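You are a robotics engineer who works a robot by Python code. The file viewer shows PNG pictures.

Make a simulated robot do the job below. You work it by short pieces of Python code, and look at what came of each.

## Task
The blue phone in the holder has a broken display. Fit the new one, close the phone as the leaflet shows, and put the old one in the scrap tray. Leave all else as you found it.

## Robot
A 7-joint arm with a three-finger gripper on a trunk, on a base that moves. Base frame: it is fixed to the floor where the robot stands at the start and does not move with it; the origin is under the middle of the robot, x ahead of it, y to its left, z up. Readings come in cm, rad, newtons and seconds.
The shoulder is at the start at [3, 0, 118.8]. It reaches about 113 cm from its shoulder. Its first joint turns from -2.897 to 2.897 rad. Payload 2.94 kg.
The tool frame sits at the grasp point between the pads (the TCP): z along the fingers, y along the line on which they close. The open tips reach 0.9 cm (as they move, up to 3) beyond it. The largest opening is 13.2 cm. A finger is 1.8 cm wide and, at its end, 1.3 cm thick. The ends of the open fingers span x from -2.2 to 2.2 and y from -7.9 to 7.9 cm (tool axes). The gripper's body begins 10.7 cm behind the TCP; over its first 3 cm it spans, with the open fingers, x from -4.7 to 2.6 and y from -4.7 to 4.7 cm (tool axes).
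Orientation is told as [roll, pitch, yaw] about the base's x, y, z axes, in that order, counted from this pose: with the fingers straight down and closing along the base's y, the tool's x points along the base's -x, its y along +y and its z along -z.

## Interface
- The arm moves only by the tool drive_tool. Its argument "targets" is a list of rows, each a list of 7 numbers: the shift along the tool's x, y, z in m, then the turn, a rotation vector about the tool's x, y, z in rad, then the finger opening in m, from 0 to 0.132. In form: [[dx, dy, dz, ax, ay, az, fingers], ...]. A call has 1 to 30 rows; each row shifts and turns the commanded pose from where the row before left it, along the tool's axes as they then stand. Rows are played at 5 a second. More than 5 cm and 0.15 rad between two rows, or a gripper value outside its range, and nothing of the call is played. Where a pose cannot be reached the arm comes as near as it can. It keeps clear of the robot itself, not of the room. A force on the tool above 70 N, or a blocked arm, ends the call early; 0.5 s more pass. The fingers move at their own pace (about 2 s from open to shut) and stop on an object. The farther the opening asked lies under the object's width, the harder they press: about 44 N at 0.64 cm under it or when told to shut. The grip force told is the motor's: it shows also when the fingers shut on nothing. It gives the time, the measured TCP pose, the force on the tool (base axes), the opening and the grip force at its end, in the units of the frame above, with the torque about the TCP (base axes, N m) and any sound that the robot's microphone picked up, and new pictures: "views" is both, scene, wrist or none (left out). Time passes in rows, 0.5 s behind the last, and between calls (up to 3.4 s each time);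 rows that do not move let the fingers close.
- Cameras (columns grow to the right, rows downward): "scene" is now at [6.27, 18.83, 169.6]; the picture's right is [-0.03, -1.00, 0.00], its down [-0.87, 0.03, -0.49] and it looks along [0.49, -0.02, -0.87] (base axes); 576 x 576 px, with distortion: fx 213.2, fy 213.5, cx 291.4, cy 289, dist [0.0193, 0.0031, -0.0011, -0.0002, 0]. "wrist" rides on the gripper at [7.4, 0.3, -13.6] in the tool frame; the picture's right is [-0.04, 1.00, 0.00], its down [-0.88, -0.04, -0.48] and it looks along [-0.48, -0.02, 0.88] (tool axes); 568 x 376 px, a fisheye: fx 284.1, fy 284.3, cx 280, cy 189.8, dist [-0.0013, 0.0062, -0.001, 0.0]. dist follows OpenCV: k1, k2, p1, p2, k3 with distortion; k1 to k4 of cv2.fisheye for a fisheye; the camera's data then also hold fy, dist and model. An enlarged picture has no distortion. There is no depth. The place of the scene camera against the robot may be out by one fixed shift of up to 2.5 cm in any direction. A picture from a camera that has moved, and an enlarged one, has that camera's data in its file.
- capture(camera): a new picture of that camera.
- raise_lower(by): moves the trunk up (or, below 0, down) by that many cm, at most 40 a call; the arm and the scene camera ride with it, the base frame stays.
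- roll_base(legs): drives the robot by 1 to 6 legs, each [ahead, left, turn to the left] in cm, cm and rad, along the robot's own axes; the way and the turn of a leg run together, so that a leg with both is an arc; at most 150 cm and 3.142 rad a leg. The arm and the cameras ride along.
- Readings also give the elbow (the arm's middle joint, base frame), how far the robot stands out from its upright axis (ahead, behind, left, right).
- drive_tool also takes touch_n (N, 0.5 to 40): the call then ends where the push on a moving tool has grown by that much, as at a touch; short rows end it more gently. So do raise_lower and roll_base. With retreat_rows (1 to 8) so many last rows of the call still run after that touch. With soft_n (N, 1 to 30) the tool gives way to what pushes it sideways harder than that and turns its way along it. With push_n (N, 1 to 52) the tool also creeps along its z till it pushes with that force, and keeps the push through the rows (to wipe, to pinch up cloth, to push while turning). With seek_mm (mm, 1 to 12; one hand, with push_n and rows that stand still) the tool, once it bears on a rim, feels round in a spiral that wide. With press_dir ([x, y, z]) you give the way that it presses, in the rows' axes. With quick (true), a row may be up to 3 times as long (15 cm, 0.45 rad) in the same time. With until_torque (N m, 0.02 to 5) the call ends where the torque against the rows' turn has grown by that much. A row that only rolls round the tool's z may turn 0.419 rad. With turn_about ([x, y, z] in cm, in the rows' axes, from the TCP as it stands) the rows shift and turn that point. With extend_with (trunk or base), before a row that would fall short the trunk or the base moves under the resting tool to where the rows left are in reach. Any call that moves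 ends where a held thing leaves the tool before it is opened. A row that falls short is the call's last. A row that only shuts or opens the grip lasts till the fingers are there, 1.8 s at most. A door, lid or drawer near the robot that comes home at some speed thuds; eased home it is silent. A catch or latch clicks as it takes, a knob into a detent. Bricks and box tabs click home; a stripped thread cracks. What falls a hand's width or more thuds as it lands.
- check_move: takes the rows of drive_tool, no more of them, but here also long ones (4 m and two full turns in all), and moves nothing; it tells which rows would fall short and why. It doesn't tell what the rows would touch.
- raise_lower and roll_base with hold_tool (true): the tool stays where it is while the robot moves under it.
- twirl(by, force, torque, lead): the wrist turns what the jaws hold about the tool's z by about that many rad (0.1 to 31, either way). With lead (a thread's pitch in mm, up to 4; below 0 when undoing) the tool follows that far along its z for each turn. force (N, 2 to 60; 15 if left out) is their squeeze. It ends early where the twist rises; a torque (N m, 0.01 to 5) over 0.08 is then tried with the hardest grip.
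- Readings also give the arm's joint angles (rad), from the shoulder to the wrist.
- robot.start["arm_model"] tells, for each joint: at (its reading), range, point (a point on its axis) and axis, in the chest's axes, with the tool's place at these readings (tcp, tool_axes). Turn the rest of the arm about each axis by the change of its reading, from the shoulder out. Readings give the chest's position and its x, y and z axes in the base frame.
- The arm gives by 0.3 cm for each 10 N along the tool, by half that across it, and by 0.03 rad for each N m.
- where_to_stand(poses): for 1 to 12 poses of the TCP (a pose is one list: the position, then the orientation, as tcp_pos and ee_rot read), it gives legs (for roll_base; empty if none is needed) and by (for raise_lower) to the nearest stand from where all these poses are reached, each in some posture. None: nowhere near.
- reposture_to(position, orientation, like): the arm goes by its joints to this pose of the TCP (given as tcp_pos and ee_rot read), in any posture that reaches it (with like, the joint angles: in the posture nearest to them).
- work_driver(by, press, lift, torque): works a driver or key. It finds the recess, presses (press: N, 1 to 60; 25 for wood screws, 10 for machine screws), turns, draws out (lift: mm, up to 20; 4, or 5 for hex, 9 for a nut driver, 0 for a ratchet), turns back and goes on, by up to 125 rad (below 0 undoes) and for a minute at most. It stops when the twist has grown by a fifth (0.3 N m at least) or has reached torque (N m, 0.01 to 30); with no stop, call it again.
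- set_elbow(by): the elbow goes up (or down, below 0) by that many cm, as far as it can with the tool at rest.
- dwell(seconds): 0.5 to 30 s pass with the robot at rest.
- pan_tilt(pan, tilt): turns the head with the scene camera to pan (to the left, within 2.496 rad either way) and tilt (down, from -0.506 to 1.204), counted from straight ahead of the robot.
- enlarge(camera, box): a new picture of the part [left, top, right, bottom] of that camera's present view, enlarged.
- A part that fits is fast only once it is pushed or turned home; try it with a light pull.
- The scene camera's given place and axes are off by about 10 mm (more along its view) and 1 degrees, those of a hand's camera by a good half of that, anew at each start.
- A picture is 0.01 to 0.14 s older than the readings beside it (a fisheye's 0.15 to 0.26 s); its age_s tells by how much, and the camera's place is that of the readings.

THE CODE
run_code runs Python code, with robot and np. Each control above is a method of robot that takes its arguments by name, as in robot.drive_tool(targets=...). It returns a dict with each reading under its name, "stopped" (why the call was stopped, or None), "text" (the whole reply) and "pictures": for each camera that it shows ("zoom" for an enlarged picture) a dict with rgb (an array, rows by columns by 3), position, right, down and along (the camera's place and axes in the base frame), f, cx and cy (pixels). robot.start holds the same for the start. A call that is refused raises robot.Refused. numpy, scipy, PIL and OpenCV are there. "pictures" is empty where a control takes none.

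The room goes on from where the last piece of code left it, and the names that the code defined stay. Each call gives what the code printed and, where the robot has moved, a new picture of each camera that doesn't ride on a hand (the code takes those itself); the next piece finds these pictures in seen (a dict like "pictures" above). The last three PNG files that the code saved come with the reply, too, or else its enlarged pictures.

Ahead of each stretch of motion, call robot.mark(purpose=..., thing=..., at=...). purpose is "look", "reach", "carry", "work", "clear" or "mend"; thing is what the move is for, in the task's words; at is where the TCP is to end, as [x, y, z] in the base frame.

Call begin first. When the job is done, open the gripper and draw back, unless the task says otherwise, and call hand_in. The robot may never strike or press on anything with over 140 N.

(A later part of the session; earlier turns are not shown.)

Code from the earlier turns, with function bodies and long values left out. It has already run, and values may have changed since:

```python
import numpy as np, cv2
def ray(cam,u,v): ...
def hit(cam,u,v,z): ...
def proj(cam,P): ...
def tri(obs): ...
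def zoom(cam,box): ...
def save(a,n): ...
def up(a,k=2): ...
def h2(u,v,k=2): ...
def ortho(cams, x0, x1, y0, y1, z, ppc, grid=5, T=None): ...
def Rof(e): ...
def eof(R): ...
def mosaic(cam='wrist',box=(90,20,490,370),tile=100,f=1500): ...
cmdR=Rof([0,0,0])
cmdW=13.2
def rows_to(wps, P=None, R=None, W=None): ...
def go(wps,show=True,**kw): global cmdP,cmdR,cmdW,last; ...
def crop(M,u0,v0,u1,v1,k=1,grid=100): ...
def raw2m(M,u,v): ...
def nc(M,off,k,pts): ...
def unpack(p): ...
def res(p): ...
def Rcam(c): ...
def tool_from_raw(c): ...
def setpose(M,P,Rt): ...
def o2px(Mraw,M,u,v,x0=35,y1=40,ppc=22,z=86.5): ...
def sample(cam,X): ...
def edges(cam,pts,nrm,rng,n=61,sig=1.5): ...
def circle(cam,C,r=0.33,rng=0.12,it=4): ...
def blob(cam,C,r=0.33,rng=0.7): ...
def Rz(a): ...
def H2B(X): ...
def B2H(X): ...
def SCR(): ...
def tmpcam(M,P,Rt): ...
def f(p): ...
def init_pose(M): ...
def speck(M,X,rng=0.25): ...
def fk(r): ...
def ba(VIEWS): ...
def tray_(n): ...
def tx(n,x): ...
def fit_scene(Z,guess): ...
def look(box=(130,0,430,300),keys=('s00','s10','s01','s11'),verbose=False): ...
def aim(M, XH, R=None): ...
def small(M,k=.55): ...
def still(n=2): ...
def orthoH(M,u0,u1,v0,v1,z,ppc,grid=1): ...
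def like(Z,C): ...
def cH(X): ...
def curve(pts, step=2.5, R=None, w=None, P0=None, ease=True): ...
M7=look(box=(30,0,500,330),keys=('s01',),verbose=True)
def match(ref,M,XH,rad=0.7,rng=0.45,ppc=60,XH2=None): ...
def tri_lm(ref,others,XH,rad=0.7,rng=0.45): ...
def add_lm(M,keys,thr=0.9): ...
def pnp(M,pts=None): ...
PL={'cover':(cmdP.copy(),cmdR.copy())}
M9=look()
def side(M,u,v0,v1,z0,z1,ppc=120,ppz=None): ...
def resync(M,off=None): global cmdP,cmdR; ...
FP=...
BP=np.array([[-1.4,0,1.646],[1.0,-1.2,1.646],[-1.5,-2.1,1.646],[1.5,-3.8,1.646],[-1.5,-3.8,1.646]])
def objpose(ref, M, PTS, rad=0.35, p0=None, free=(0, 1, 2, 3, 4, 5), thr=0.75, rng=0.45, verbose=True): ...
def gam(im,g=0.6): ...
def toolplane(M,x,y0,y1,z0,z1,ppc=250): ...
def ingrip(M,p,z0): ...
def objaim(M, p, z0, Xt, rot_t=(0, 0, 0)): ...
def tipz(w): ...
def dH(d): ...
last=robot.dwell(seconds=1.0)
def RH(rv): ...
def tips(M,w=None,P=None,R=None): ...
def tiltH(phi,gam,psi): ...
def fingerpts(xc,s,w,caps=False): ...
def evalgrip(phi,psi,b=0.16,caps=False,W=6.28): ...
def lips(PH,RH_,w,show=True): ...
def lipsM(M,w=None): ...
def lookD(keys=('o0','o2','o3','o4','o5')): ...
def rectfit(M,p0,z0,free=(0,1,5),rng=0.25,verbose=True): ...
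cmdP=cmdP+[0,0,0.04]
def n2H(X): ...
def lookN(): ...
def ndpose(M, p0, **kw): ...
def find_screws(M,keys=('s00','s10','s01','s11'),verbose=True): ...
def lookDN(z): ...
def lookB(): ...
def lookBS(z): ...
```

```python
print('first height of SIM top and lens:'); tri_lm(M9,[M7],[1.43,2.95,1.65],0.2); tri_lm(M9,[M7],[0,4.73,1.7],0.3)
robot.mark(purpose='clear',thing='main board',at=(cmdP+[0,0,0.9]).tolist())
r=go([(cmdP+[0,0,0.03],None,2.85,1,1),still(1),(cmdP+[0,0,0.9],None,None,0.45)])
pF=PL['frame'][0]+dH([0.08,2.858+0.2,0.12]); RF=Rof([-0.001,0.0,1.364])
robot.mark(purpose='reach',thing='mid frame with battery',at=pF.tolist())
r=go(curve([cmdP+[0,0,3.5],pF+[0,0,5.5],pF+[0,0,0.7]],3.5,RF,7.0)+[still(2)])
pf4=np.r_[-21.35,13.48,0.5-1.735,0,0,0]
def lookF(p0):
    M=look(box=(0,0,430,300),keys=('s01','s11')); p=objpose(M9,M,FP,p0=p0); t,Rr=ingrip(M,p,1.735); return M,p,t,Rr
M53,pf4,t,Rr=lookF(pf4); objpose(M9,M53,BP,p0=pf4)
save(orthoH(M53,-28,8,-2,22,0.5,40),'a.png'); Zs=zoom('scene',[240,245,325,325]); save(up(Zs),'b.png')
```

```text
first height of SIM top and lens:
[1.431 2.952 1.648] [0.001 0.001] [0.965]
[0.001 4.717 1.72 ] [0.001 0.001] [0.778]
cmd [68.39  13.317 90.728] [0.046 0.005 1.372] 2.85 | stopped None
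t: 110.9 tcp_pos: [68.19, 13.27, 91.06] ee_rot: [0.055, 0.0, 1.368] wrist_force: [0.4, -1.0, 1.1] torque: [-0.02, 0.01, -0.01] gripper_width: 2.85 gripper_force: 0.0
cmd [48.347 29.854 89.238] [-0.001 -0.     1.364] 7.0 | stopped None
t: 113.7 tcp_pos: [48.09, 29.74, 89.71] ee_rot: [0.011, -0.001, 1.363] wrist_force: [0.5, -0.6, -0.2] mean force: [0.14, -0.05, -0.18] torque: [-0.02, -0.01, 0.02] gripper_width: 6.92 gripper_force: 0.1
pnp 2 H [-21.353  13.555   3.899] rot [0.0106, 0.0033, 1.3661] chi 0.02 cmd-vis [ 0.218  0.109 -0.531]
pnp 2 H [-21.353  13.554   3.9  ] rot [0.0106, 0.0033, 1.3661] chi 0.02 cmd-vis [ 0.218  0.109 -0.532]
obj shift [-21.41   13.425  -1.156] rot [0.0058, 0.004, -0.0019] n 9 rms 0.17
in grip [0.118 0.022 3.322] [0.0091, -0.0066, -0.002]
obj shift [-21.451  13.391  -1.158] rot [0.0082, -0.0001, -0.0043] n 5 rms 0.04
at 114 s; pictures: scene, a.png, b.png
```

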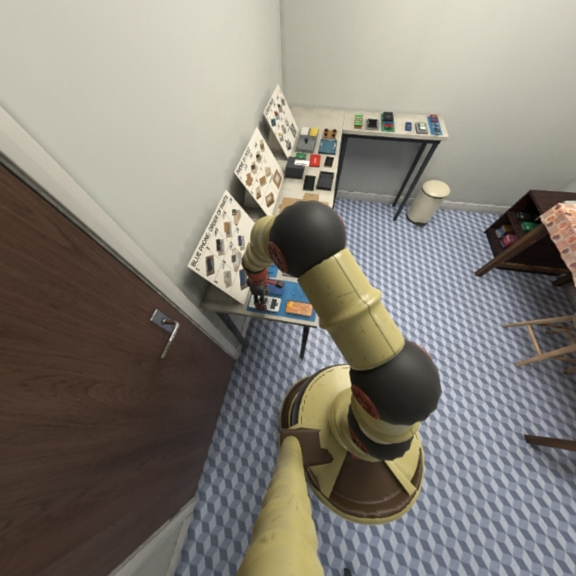

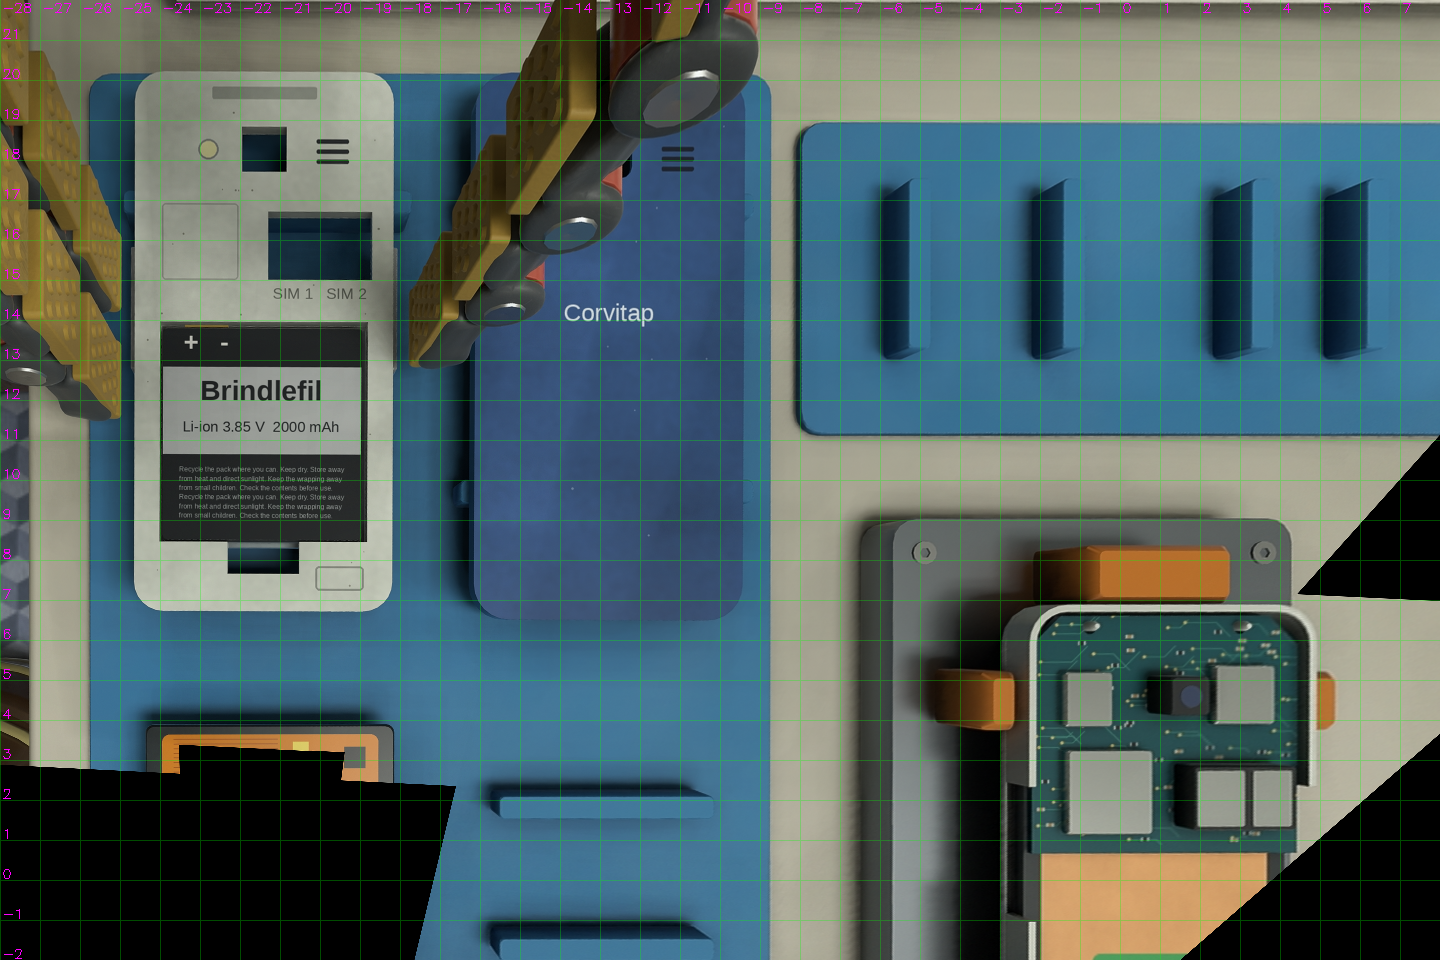

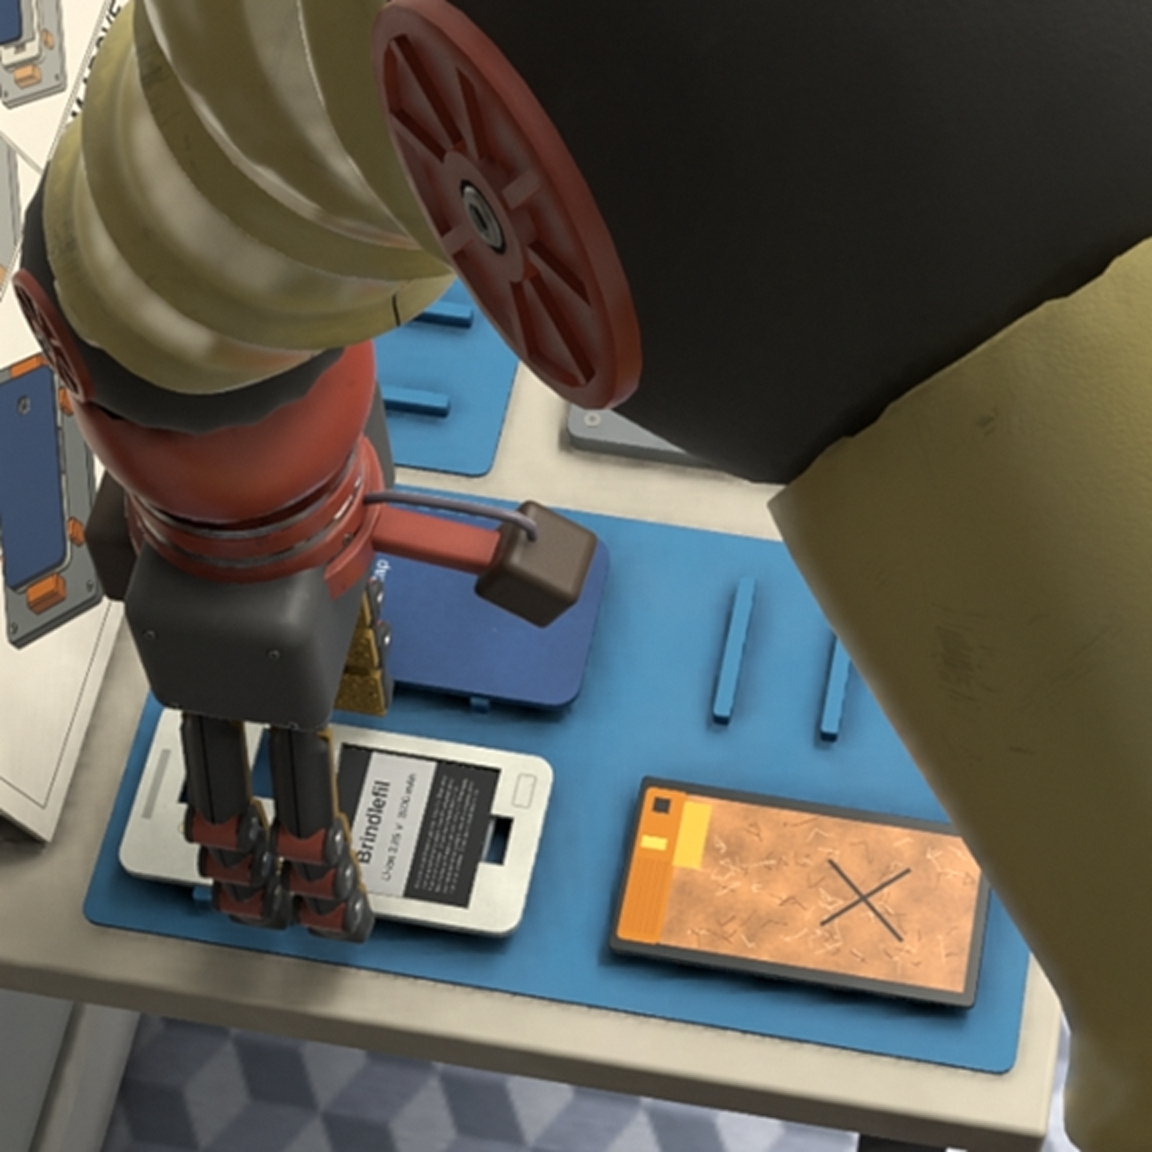

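```python
R=RH([0.004,-0.005,-0.001])@cmdR; p=cmdP+cmdR@np.array([0,0.02,0.63])
r=go([(p+[0,0,0.3],R,6.62,0.2),(p,None,None,0.12),still(3)],touch_n=5)
def lookF2(p0):
    M=look(box=(130,0,430,300),keys=()); p=objpose(M9,M,FP,p0=p0); t,Rr=ingrip(M,p,1.735); save(gam(crop(M,600,950,1650,1550,1.3),.8),'a.png'); return M,p,t,Rr
M54,pf5,t,Rr=lookF2(pf4)
```

```text
cmd [48.328 29.858 88.608] [-0.006 -0.004  1.363] 6.62 | stopped None
t: 115.5 tcp_pos: [48.19, 29.8, 89.11] ee_rot: [0.0, -0.001, 1.363] wrist_force: [0.3, 0.6, -0.3] mean force: [-0.12, 0.04, -0.27] torque: [0.05, 0.04, 0.0] gripper_width: 6.65 gripper_force: 0.1
obj shift [-21.481  13.599  -1.302] rot [0.0057, 0.0003, -0.0038] n 9 rms 0.17
in grip [0.062 0.085 2.798] [0.0057, -0.0005, -0.0026]
at 116 s; pictures: scene, a.png
```

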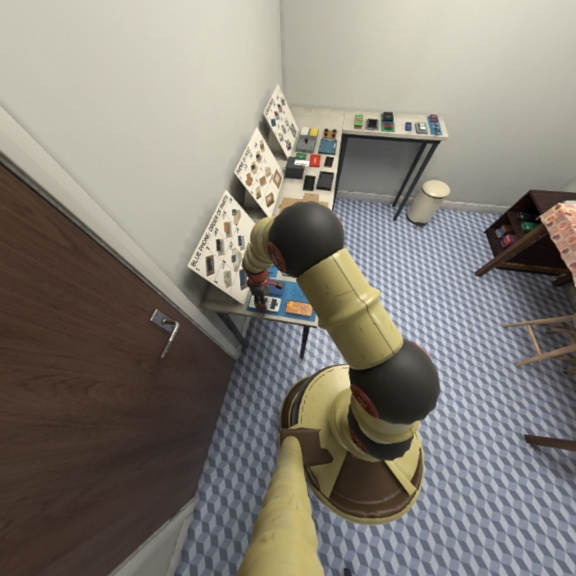

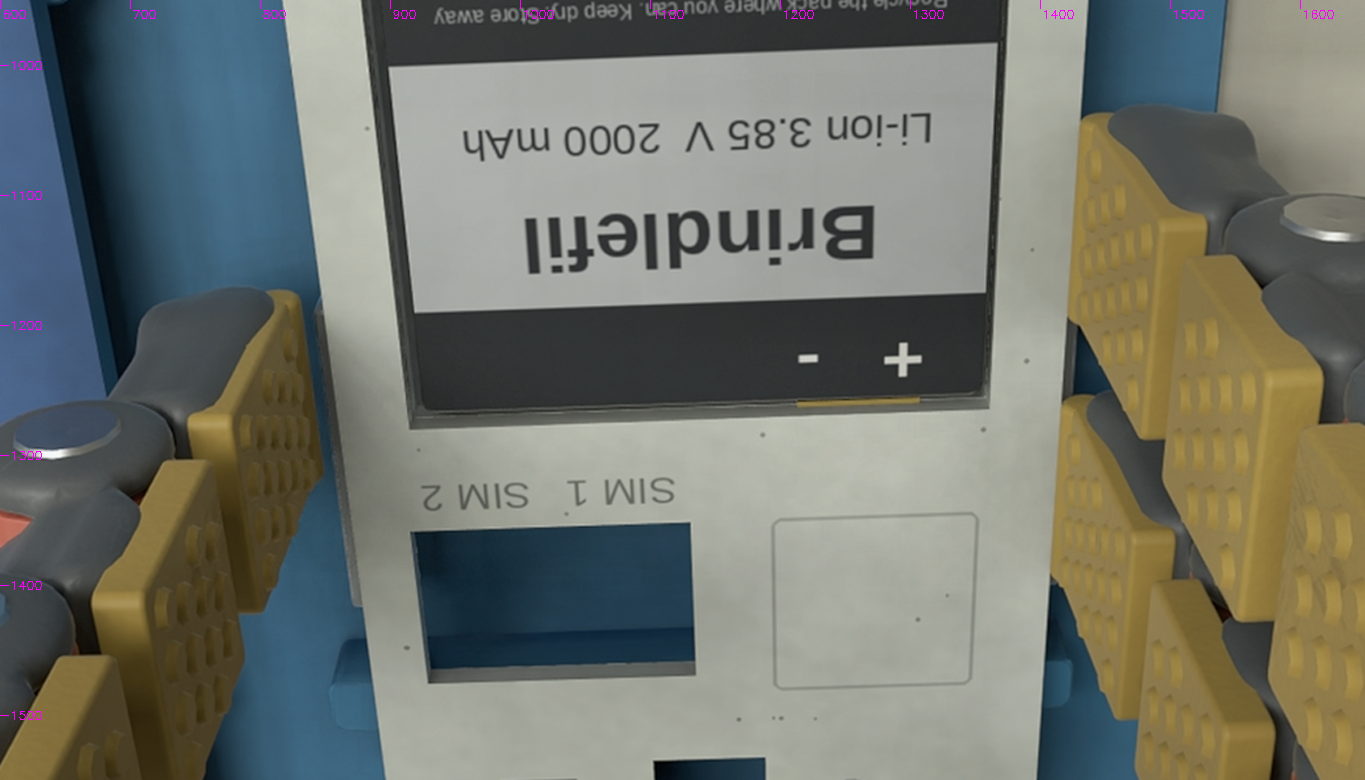

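```python
r=go([(cmdP+cmdR@np.array([0,0.06,0.12]),None,None,0.07),still(3)],touch_n=5)
M55,pf5,t,Rr=lookF2(pf5)
if 2.62<t[2]<2.70 and abs(t[1])<0.07:
    r=go([(None,None,6.05,1,1),still(3)])
    M56,pf6,t,Rr=lookF2(pf5)
```

```text
cmd [48.27  29.871 88.488] [-0.006 -0.004  1.363] 6.62 | stopped None
t: 116.7 tcp_pos: [48.01, 29.97, 88.98] ee_rot: [0.0, -0.001, 1.363] wrist_force: [0.4, 0.1, -0.1] mean force: [0.03, -0.08, 0.21] torque: [0.0, 0.02, 0.03] gripper_width: 6.65 gripper_force: 0.0
obj shift [-21.479  13.575  -1.396] rot [0.0056, 0.001, -0.0038] n 9 rms 0.2
in grip [ 0.136 -0.033  2.718] [0.0061, -0.0, -0.0023]
at 117 s; pictures: scene, a.png
```

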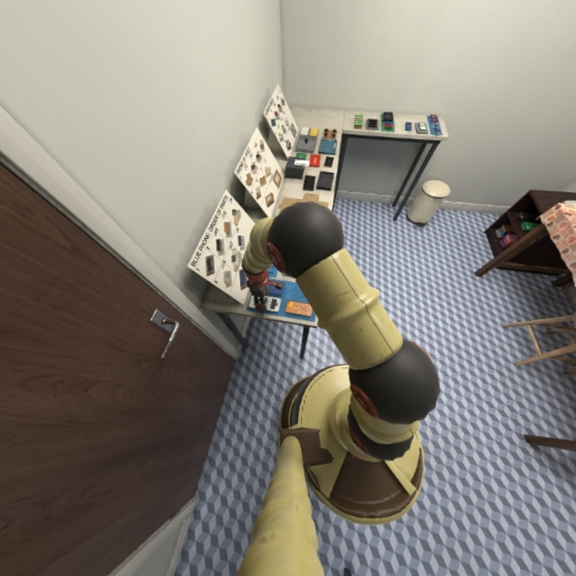

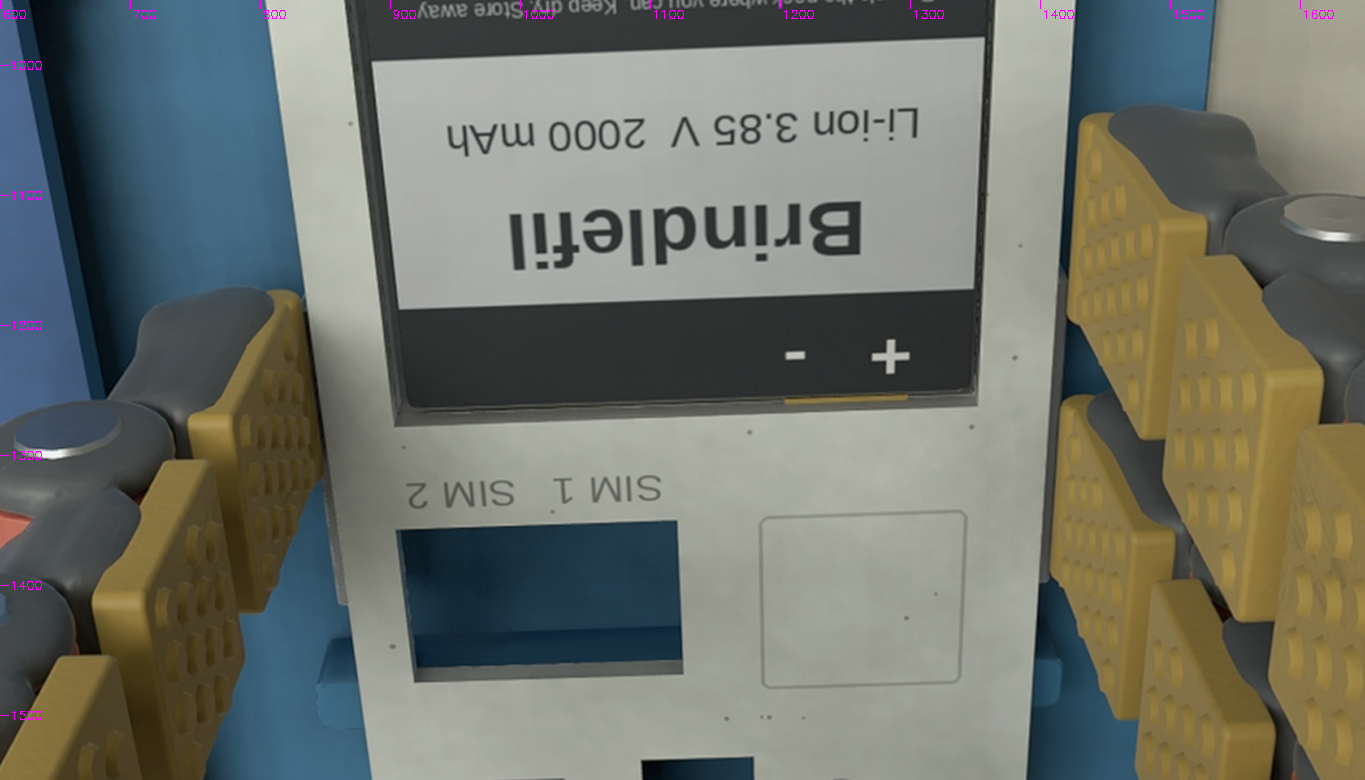

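```python
r=go([(cmdP+cmdR@np.array([0,0,0.08]),None,None,0.08),still(1),(None,None,6.05,1,1),still(3)])
M56,pf6,t,Rr=lookF2(pf5)
```

```text
cmd [48.271 29.871 88.408] [-0.006 -0.004  1.363] 6.05 | stopped None
t: 118.6 tcp_pos: [47.99, 29.98, 88.97] ee_rot: [0.0, -0.01, 1.363] wrist_force: [-1.3, -0.5, 3.4] mean force: [-0.4, -0.35, 3.16] torque: [0.07, -0.01, -0.02] gripper_width: 6.44 gripper_force: 26.0
obj shift [-21.512  13.609  -1.343] rot [0.0071, 0.0021, -0.0009] n 9 rms 0.2
in grip [ 0.171 -0.017  2.716] [-0.002, 0.0005, 0.0001]
at 119 s; pictures: scene, a.png
```

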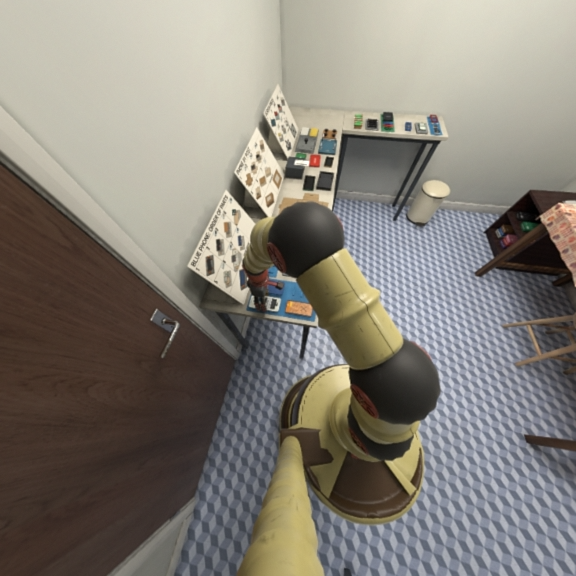

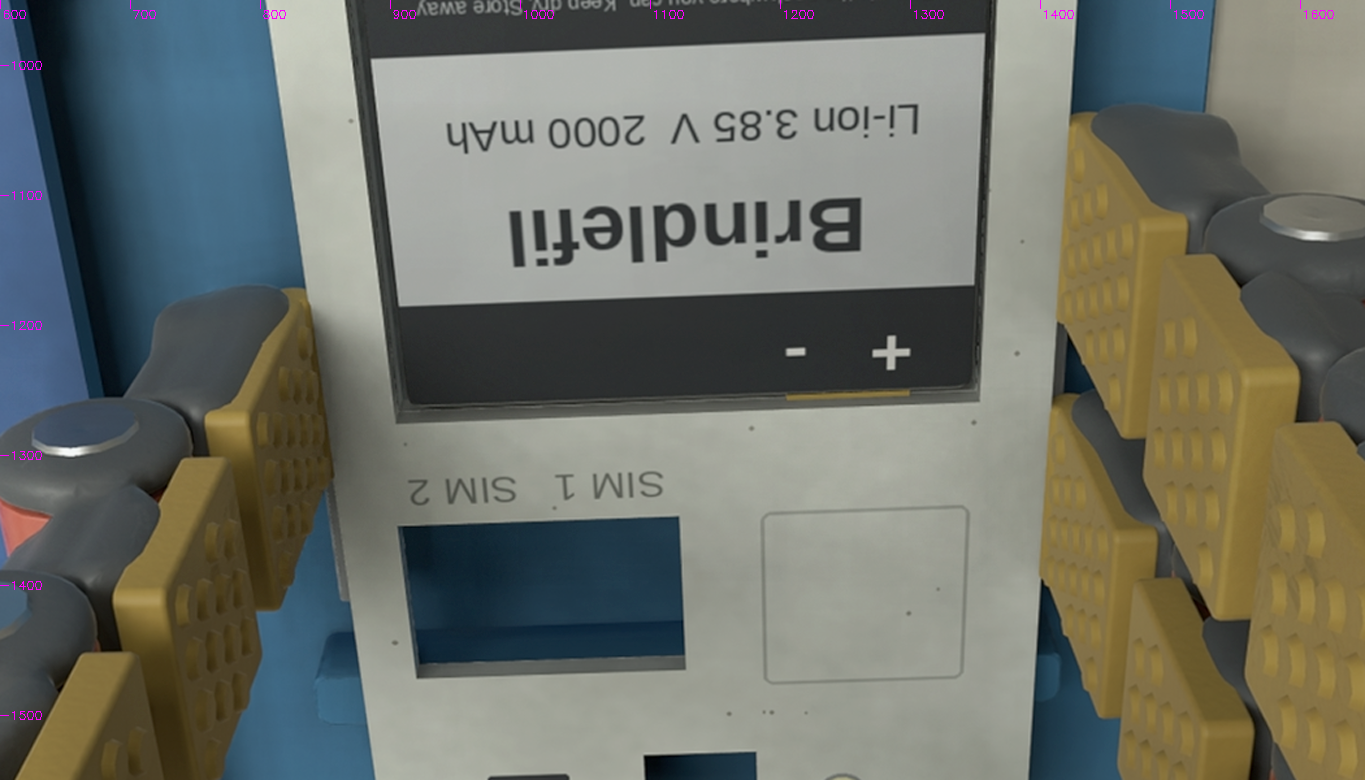

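```python
robot.mark(purpose='carry',thing='mid frame with battery into the shell',at=(H2B([0,0.17,4.5])+[0.3,0.05,-0.43]).tolist())
r=go([(cmdP+[0,0,0.6],None,None,0.15),still(4)])
M57=look(box=(0,0,430,300),keys=('s01','s11')); pf7=objpose(M9,M57,FP,p0=pf4+[0,0,.45,0,0,0]); ingrip(M57,pf7,1.735)
Zs=zoom('scene',[240,278,284,322]); save(up(Zs),'b.png')
```

```text
cmd [48.271 29.871 89.008] [-0.006 -0.004  1.363] 6.05 | stopped None
t: 120.3 tcp_pos: [47.96, 29.83, 89.49] ee_rot: [0.002, -0.008, 1.363] wrist_force: [-0.1, -0.8, 0.6] mean force: [-0.25, -0.06, -0.4] torque: [0.01, 0.01, -0.02] gripper_width: 6.44 gripper_force: 25.9
pnp 2 H [-21.394  13.497   3.629] rot [0.0022, -0.0046, 1.3654] chi 0.01 cmd-vis [ 0.194  0.174 -0.492]
pnp 2 H [-21.394  13.497   3.629] rot [0.0022, -0.0046, 1.3654] chi 0.01 cmd-vis [ 0.194  0.174 -0.492]
obj shift [-21.382  13.338  -0.821] rot [0.0033, 0.0029, -0.0003] n 9 rms 0.14
in grip [ 0.172 -0.018  2.715] [-0.0013, 0.0007, 0.0003]
at 120 s; pictures: scene, b.png
```

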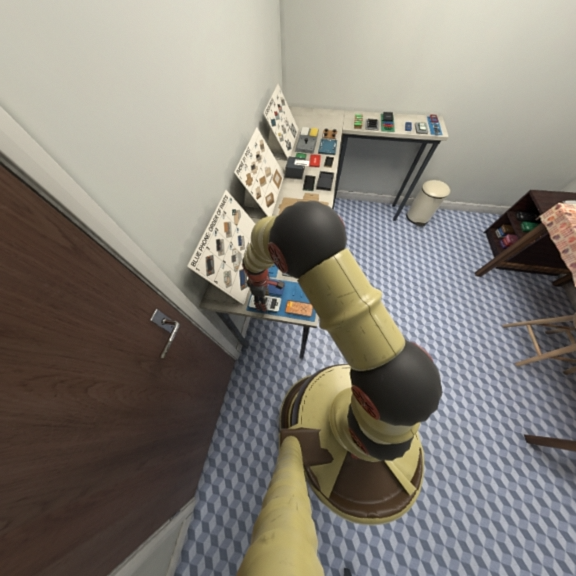

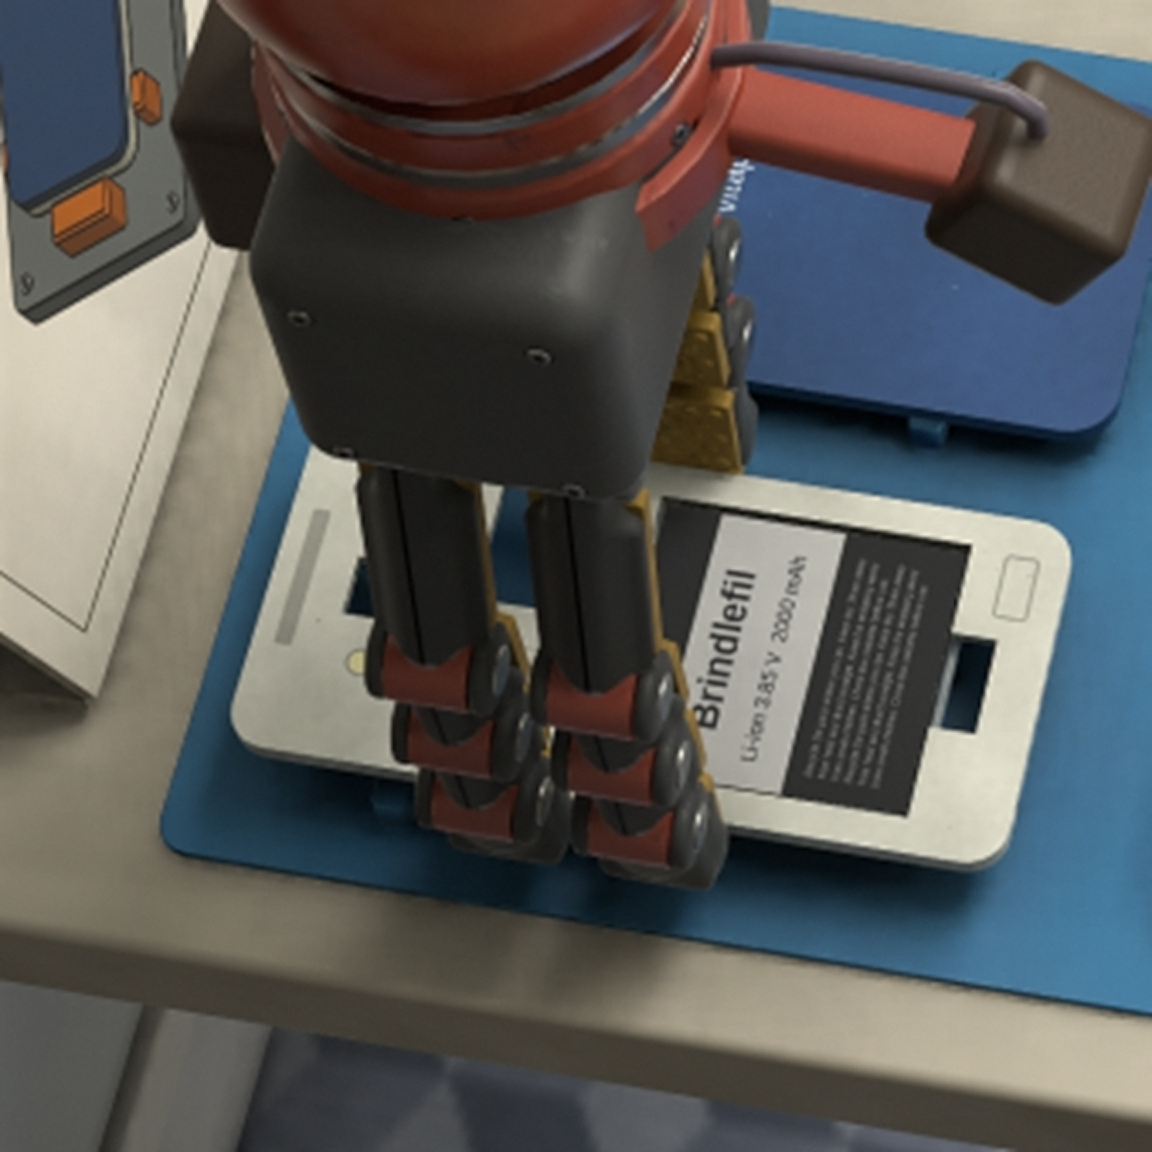

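```python
p,R=objaim(M57,pf7,1.735,[0,0,1.735+0.85],(0,0.003,0)); p=p+[0.1,-0.1,0.06]
r=go(curve([cmdP+[0,0,5],p+[0,0,3],p],2.3,R)+[still(3)])
def lookFS(z):
    M=look(); p=objpose(M9,M,FP,p0=[0,0,z,0,0,0]); ingrip(M,p,1.735); print(last['joint angles'])
    save(gam(orthoH(M,-5,5,-8,8,1.735+p[2],70,0),.8),'a.png'); return M,p
M58,pf8=lookFS(0.85)
Zs=zoom('scene',[284,248,318,282]); save(gam(up(Zs,2),.7),'b.png')
```

```text
cmd [66.595 12.371 90.739] [-0.006 -0.001  1.363] 6.05 | stopped None
t: 124.2 tcp_pos: [66.52, 12.25, 90.78] ee_rot: [-0.002, 0.001, 1.364] wrist_force: [0.2, 0.3, 0.3] mean force: [0.06, -0.1, -0.38] torque: [0.02, 0.02, -0.02] gripper_width: 6.44 gripper_force: 25.6
pnp 4 H [0.024 0.176 5.111] rot [-0.0028, 0.0044, 1.3652] chi 0.1 cmd-vis [ 0.257  0.073 -0.243]
pnp 4 H [0.024 0.176 5.111] rot [-0.0028, 0.0044, 1.3652] chi 0.1 cmd-vis [ 0.257  0.073 -0.243]
obj shift [ 0.05  -0.006  0.663] rot [-0.0068, -0.003, -0.0008] n 9 rms 0.14
in grip [ 0.17  -0.018  2.714] [-0.0024, -0.0002, -0.0001]
[-0.19, 0.536, 0.518, 1.347, 0.0, 0.731, -1.173]
at 124 s; pictures: scene, a.png, b.png
```

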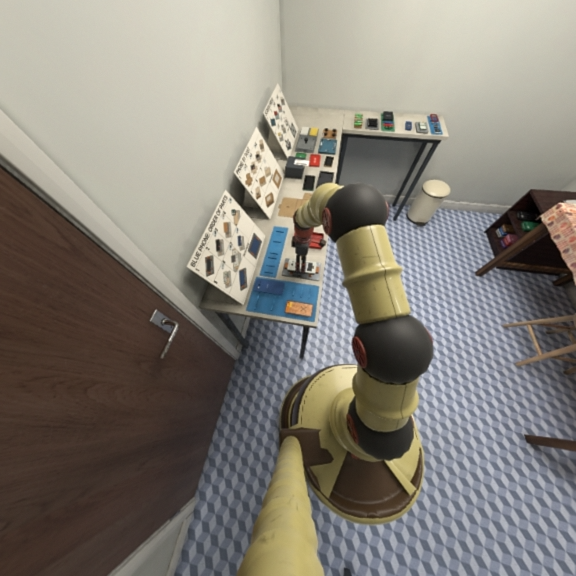

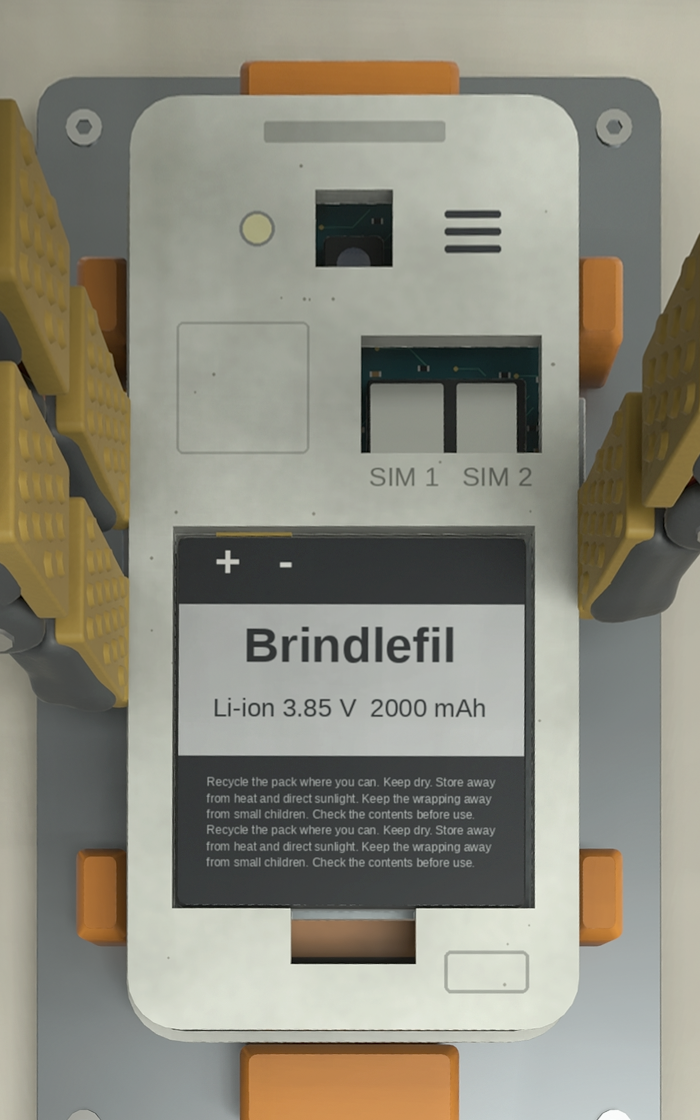

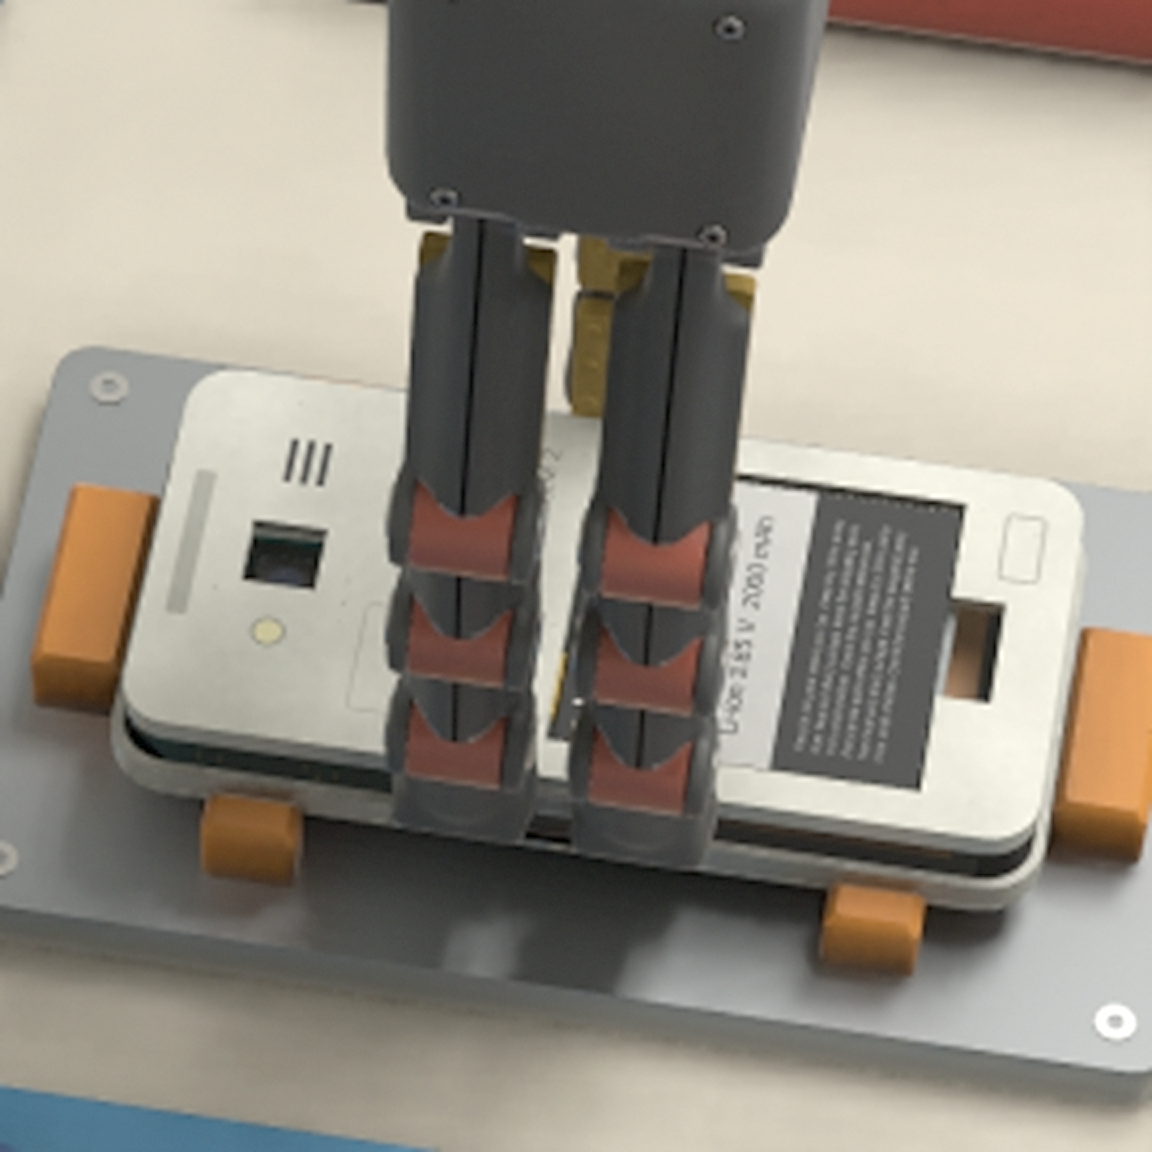

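```python
import inspect
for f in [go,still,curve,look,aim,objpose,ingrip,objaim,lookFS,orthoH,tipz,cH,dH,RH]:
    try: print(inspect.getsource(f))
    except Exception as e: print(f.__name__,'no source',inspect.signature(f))
print(cmdP,eof(cmdR),cmdW)
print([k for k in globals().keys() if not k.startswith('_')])
```

```text
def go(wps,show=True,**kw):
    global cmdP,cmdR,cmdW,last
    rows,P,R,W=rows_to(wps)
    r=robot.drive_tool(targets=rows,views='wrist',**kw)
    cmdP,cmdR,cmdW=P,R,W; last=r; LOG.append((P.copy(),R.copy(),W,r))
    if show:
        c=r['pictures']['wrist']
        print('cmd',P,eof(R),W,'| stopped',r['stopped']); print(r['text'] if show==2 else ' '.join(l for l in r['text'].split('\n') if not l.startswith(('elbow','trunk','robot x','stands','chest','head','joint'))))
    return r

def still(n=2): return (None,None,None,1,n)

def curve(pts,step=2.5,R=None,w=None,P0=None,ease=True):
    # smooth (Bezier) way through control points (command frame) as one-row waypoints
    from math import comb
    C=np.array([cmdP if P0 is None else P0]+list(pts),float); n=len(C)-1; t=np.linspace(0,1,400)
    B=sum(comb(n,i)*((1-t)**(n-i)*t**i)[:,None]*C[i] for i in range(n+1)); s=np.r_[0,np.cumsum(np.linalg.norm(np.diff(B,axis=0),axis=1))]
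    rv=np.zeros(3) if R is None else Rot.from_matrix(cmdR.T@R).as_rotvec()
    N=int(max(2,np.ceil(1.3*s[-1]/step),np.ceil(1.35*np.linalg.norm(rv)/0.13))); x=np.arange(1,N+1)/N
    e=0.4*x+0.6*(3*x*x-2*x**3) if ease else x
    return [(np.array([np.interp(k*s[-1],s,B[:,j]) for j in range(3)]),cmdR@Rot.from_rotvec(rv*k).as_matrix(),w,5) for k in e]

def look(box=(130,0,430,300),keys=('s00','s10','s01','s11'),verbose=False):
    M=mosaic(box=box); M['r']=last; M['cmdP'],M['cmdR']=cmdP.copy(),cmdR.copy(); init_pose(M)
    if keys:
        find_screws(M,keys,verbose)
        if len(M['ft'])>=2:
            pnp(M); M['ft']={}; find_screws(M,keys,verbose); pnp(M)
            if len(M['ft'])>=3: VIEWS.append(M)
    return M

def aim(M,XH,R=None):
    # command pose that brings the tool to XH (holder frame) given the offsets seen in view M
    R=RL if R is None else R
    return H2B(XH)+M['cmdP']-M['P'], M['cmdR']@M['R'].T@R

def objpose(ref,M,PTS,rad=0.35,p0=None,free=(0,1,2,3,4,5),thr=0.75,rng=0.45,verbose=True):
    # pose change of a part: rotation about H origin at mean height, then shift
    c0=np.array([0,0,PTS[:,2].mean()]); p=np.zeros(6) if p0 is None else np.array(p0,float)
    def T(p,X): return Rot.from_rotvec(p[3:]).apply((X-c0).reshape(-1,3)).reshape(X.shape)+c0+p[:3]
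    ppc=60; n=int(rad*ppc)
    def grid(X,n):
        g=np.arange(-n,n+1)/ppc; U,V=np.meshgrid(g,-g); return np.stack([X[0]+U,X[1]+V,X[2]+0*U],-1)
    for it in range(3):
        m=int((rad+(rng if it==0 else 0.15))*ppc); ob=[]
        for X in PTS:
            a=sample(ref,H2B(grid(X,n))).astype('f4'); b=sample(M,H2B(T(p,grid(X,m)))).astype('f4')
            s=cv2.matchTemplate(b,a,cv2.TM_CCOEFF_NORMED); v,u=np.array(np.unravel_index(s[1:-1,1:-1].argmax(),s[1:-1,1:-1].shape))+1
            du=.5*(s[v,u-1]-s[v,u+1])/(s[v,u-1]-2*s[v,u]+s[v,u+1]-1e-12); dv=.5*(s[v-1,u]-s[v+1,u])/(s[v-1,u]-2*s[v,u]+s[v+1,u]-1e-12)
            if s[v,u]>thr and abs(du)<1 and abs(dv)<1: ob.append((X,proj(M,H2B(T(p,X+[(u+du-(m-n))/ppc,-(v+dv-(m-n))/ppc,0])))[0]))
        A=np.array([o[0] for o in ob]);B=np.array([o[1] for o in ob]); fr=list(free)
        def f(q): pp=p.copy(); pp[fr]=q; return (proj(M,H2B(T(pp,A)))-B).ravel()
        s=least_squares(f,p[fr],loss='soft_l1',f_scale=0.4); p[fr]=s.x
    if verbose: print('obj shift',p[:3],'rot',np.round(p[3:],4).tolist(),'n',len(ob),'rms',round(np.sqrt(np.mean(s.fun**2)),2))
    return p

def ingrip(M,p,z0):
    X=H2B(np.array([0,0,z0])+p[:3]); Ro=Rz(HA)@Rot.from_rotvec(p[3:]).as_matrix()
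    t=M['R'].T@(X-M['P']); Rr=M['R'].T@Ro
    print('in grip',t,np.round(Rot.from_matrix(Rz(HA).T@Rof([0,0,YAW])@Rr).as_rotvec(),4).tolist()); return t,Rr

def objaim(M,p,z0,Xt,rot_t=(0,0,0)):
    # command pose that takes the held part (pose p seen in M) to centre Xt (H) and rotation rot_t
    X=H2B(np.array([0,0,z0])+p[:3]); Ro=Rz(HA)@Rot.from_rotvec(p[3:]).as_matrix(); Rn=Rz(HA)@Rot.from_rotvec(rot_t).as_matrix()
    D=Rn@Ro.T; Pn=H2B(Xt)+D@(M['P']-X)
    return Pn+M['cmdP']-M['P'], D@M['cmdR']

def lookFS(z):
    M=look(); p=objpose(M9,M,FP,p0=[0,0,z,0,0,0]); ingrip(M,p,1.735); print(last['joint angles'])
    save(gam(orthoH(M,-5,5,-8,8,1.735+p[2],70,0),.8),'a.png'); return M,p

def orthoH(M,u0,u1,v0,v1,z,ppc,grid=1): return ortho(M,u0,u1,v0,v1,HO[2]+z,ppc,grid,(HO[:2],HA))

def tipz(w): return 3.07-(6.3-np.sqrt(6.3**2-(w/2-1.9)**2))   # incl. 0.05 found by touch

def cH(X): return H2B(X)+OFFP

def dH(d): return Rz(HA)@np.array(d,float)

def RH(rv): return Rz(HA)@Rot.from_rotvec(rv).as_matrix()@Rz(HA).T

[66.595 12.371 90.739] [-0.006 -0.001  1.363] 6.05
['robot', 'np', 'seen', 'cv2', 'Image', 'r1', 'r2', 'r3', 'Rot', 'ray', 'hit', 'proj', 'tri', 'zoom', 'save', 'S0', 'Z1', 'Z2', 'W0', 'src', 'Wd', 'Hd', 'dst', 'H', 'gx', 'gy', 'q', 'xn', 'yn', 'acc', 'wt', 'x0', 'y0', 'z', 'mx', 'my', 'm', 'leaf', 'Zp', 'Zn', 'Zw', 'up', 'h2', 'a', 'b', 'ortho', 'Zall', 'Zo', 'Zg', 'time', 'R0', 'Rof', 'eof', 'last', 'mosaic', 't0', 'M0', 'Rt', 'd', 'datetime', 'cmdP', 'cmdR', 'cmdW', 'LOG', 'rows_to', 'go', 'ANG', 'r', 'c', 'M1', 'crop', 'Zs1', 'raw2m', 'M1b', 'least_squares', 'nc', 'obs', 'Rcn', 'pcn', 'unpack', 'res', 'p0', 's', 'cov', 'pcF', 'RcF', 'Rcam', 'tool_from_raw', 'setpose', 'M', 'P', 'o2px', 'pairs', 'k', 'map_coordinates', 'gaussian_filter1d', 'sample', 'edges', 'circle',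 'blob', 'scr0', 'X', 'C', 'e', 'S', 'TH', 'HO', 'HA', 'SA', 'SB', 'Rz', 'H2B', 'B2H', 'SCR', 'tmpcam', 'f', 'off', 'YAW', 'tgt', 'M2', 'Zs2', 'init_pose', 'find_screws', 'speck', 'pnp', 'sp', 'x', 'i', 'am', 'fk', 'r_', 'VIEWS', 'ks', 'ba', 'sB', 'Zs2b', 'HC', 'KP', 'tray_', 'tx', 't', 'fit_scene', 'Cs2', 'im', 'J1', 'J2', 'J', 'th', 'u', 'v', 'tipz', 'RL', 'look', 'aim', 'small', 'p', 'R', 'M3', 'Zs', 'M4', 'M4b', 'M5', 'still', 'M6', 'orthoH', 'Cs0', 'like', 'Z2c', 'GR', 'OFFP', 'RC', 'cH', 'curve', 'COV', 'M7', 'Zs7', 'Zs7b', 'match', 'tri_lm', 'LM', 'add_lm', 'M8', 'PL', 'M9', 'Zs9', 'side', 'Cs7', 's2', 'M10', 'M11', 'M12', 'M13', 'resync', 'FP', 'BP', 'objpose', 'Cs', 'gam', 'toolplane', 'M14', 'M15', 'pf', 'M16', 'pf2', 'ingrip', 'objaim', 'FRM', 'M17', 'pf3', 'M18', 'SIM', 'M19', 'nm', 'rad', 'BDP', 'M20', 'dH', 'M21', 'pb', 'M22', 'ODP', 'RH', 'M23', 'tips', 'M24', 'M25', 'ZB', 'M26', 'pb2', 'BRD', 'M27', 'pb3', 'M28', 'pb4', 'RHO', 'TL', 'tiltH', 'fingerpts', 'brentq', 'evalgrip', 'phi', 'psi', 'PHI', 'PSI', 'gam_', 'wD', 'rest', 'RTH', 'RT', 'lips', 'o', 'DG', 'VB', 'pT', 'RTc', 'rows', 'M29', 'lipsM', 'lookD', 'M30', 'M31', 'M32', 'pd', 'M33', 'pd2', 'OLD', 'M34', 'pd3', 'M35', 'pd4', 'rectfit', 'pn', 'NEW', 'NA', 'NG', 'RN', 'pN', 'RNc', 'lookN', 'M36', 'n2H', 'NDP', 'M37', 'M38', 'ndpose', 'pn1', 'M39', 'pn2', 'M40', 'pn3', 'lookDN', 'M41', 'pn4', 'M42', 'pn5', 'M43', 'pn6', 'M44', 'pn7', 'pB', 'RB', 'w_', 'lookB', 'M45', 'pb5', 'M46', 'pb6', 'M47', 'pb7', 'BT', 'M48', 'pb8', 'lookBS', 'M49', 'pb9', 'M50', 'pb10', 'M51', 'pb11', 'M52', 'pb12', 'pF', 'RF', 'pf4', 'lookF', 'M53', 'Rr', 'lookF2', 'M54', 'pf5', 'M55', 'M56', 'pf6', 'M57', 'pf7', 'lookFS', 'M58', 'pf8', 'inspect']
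at 124 s; pictures: none, as the robot has not moved
```

```python
print(last['text'])
M59,pf9=lookFS(0.66)
save(small(M59) if callable(small) else M59,'b.png') if False else None
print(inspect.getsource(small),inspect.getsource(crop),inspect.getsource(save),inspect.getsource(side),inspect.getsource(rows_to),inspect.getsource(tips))
```

```text
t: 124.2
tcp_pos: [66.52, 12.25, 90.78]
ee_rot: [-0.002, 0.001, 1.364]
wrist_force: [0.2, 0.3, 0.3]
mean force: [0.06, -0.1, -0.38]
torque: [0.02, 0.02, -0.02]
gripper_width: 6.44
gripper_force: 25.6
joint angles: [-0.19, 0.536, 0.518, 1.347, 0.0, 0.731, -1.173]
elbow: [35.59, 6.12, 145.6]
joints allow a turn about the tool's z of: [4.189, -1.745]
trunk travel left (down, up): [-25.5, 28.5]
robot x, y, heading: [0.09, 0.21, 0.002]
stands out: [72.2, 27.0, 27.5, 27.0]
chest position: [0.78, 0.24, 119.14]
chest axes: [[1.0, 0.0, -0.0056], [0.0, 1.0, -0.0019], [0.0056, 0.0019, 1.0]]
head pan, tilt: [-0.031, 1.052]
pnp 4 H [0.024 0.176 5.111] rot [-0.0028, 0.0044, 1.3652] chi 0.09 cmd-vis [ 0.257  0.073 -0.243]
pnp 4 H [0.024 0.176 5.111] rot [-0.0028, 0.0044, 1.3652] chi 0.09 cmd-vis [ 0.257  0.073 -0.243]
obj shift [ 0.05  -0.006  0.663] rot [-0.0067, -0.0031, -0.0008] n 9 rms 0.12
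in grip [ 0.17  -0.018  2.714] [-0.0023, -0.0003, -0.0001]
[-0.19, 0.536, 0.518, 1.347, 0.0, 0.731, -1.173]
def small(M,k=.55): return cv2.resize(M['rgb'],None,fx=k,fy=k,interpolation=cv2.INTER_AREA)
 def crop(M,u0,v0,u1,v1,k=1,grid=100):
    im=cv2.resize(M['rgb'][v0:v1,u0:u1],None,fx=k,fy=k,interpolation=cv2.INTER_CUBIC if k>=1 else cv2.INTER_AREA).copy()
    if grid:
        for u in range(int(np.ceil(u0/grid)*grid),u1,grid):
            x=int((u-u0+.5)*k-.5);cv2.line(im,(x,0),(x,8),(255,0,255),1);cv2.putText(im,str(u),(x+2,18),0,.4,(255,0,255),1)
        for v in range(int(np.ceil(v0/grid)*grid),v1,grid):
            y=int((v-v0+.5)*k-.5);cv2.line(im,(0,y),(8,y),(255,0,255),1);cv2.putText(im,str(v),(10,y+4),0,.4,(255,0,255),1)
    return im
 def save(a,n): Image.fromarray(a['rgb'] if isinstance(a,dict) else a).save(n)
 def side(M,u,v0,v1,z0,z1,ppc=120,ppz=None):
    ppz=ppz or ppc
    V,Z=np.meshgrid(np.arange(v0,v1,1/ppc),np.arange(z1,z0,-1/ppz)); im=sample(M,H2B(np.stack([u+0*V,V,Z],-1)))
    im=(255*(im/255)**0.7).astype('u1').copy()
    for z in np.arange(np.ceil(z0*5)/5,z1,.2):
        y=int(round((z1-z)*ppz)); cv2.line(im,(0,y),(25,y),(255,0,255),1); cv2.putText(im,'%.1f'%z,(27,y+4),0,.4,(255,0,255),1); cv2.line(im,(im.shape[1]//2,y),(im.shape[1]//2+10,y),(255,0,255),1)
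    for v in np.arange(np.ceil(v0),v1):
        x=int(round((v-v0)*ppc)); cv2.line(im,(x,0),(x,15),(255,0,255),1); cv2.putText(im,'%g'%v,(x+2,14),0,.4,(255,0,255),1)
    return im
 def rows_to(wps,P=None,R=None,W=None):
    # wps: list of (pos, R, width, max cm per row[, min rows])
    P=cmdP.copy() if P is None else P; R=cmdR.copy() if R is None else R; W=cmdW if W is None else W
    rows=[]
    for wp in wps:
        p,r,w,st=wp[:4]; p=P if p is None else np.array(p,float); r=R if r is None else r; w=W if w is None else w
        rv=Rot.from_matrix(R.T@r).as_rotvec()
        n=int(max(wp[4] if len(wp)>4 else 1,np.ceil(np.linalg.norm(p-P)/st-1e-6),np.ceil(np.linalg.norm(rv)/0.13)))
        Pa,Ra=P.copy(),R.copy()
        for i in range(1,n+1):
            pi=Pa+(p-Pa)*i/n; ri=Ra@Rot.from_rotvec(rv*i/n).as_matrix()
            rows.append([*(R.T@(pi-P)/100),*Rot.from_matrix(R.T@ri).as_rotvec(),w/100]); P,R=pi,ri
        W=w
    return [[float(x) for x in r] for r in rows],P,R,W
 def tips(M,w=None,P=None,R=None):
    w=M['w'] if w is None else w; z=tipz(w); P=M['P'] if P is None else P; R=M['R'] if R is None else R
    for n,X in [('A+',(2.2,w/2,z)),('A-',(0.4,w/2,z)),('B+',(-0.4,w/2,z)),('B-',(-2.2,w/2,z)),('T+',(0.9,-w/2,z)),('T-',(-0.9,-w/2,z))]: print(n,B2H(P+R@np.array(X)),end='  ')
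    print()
at 124 s; pictures: a.png
```

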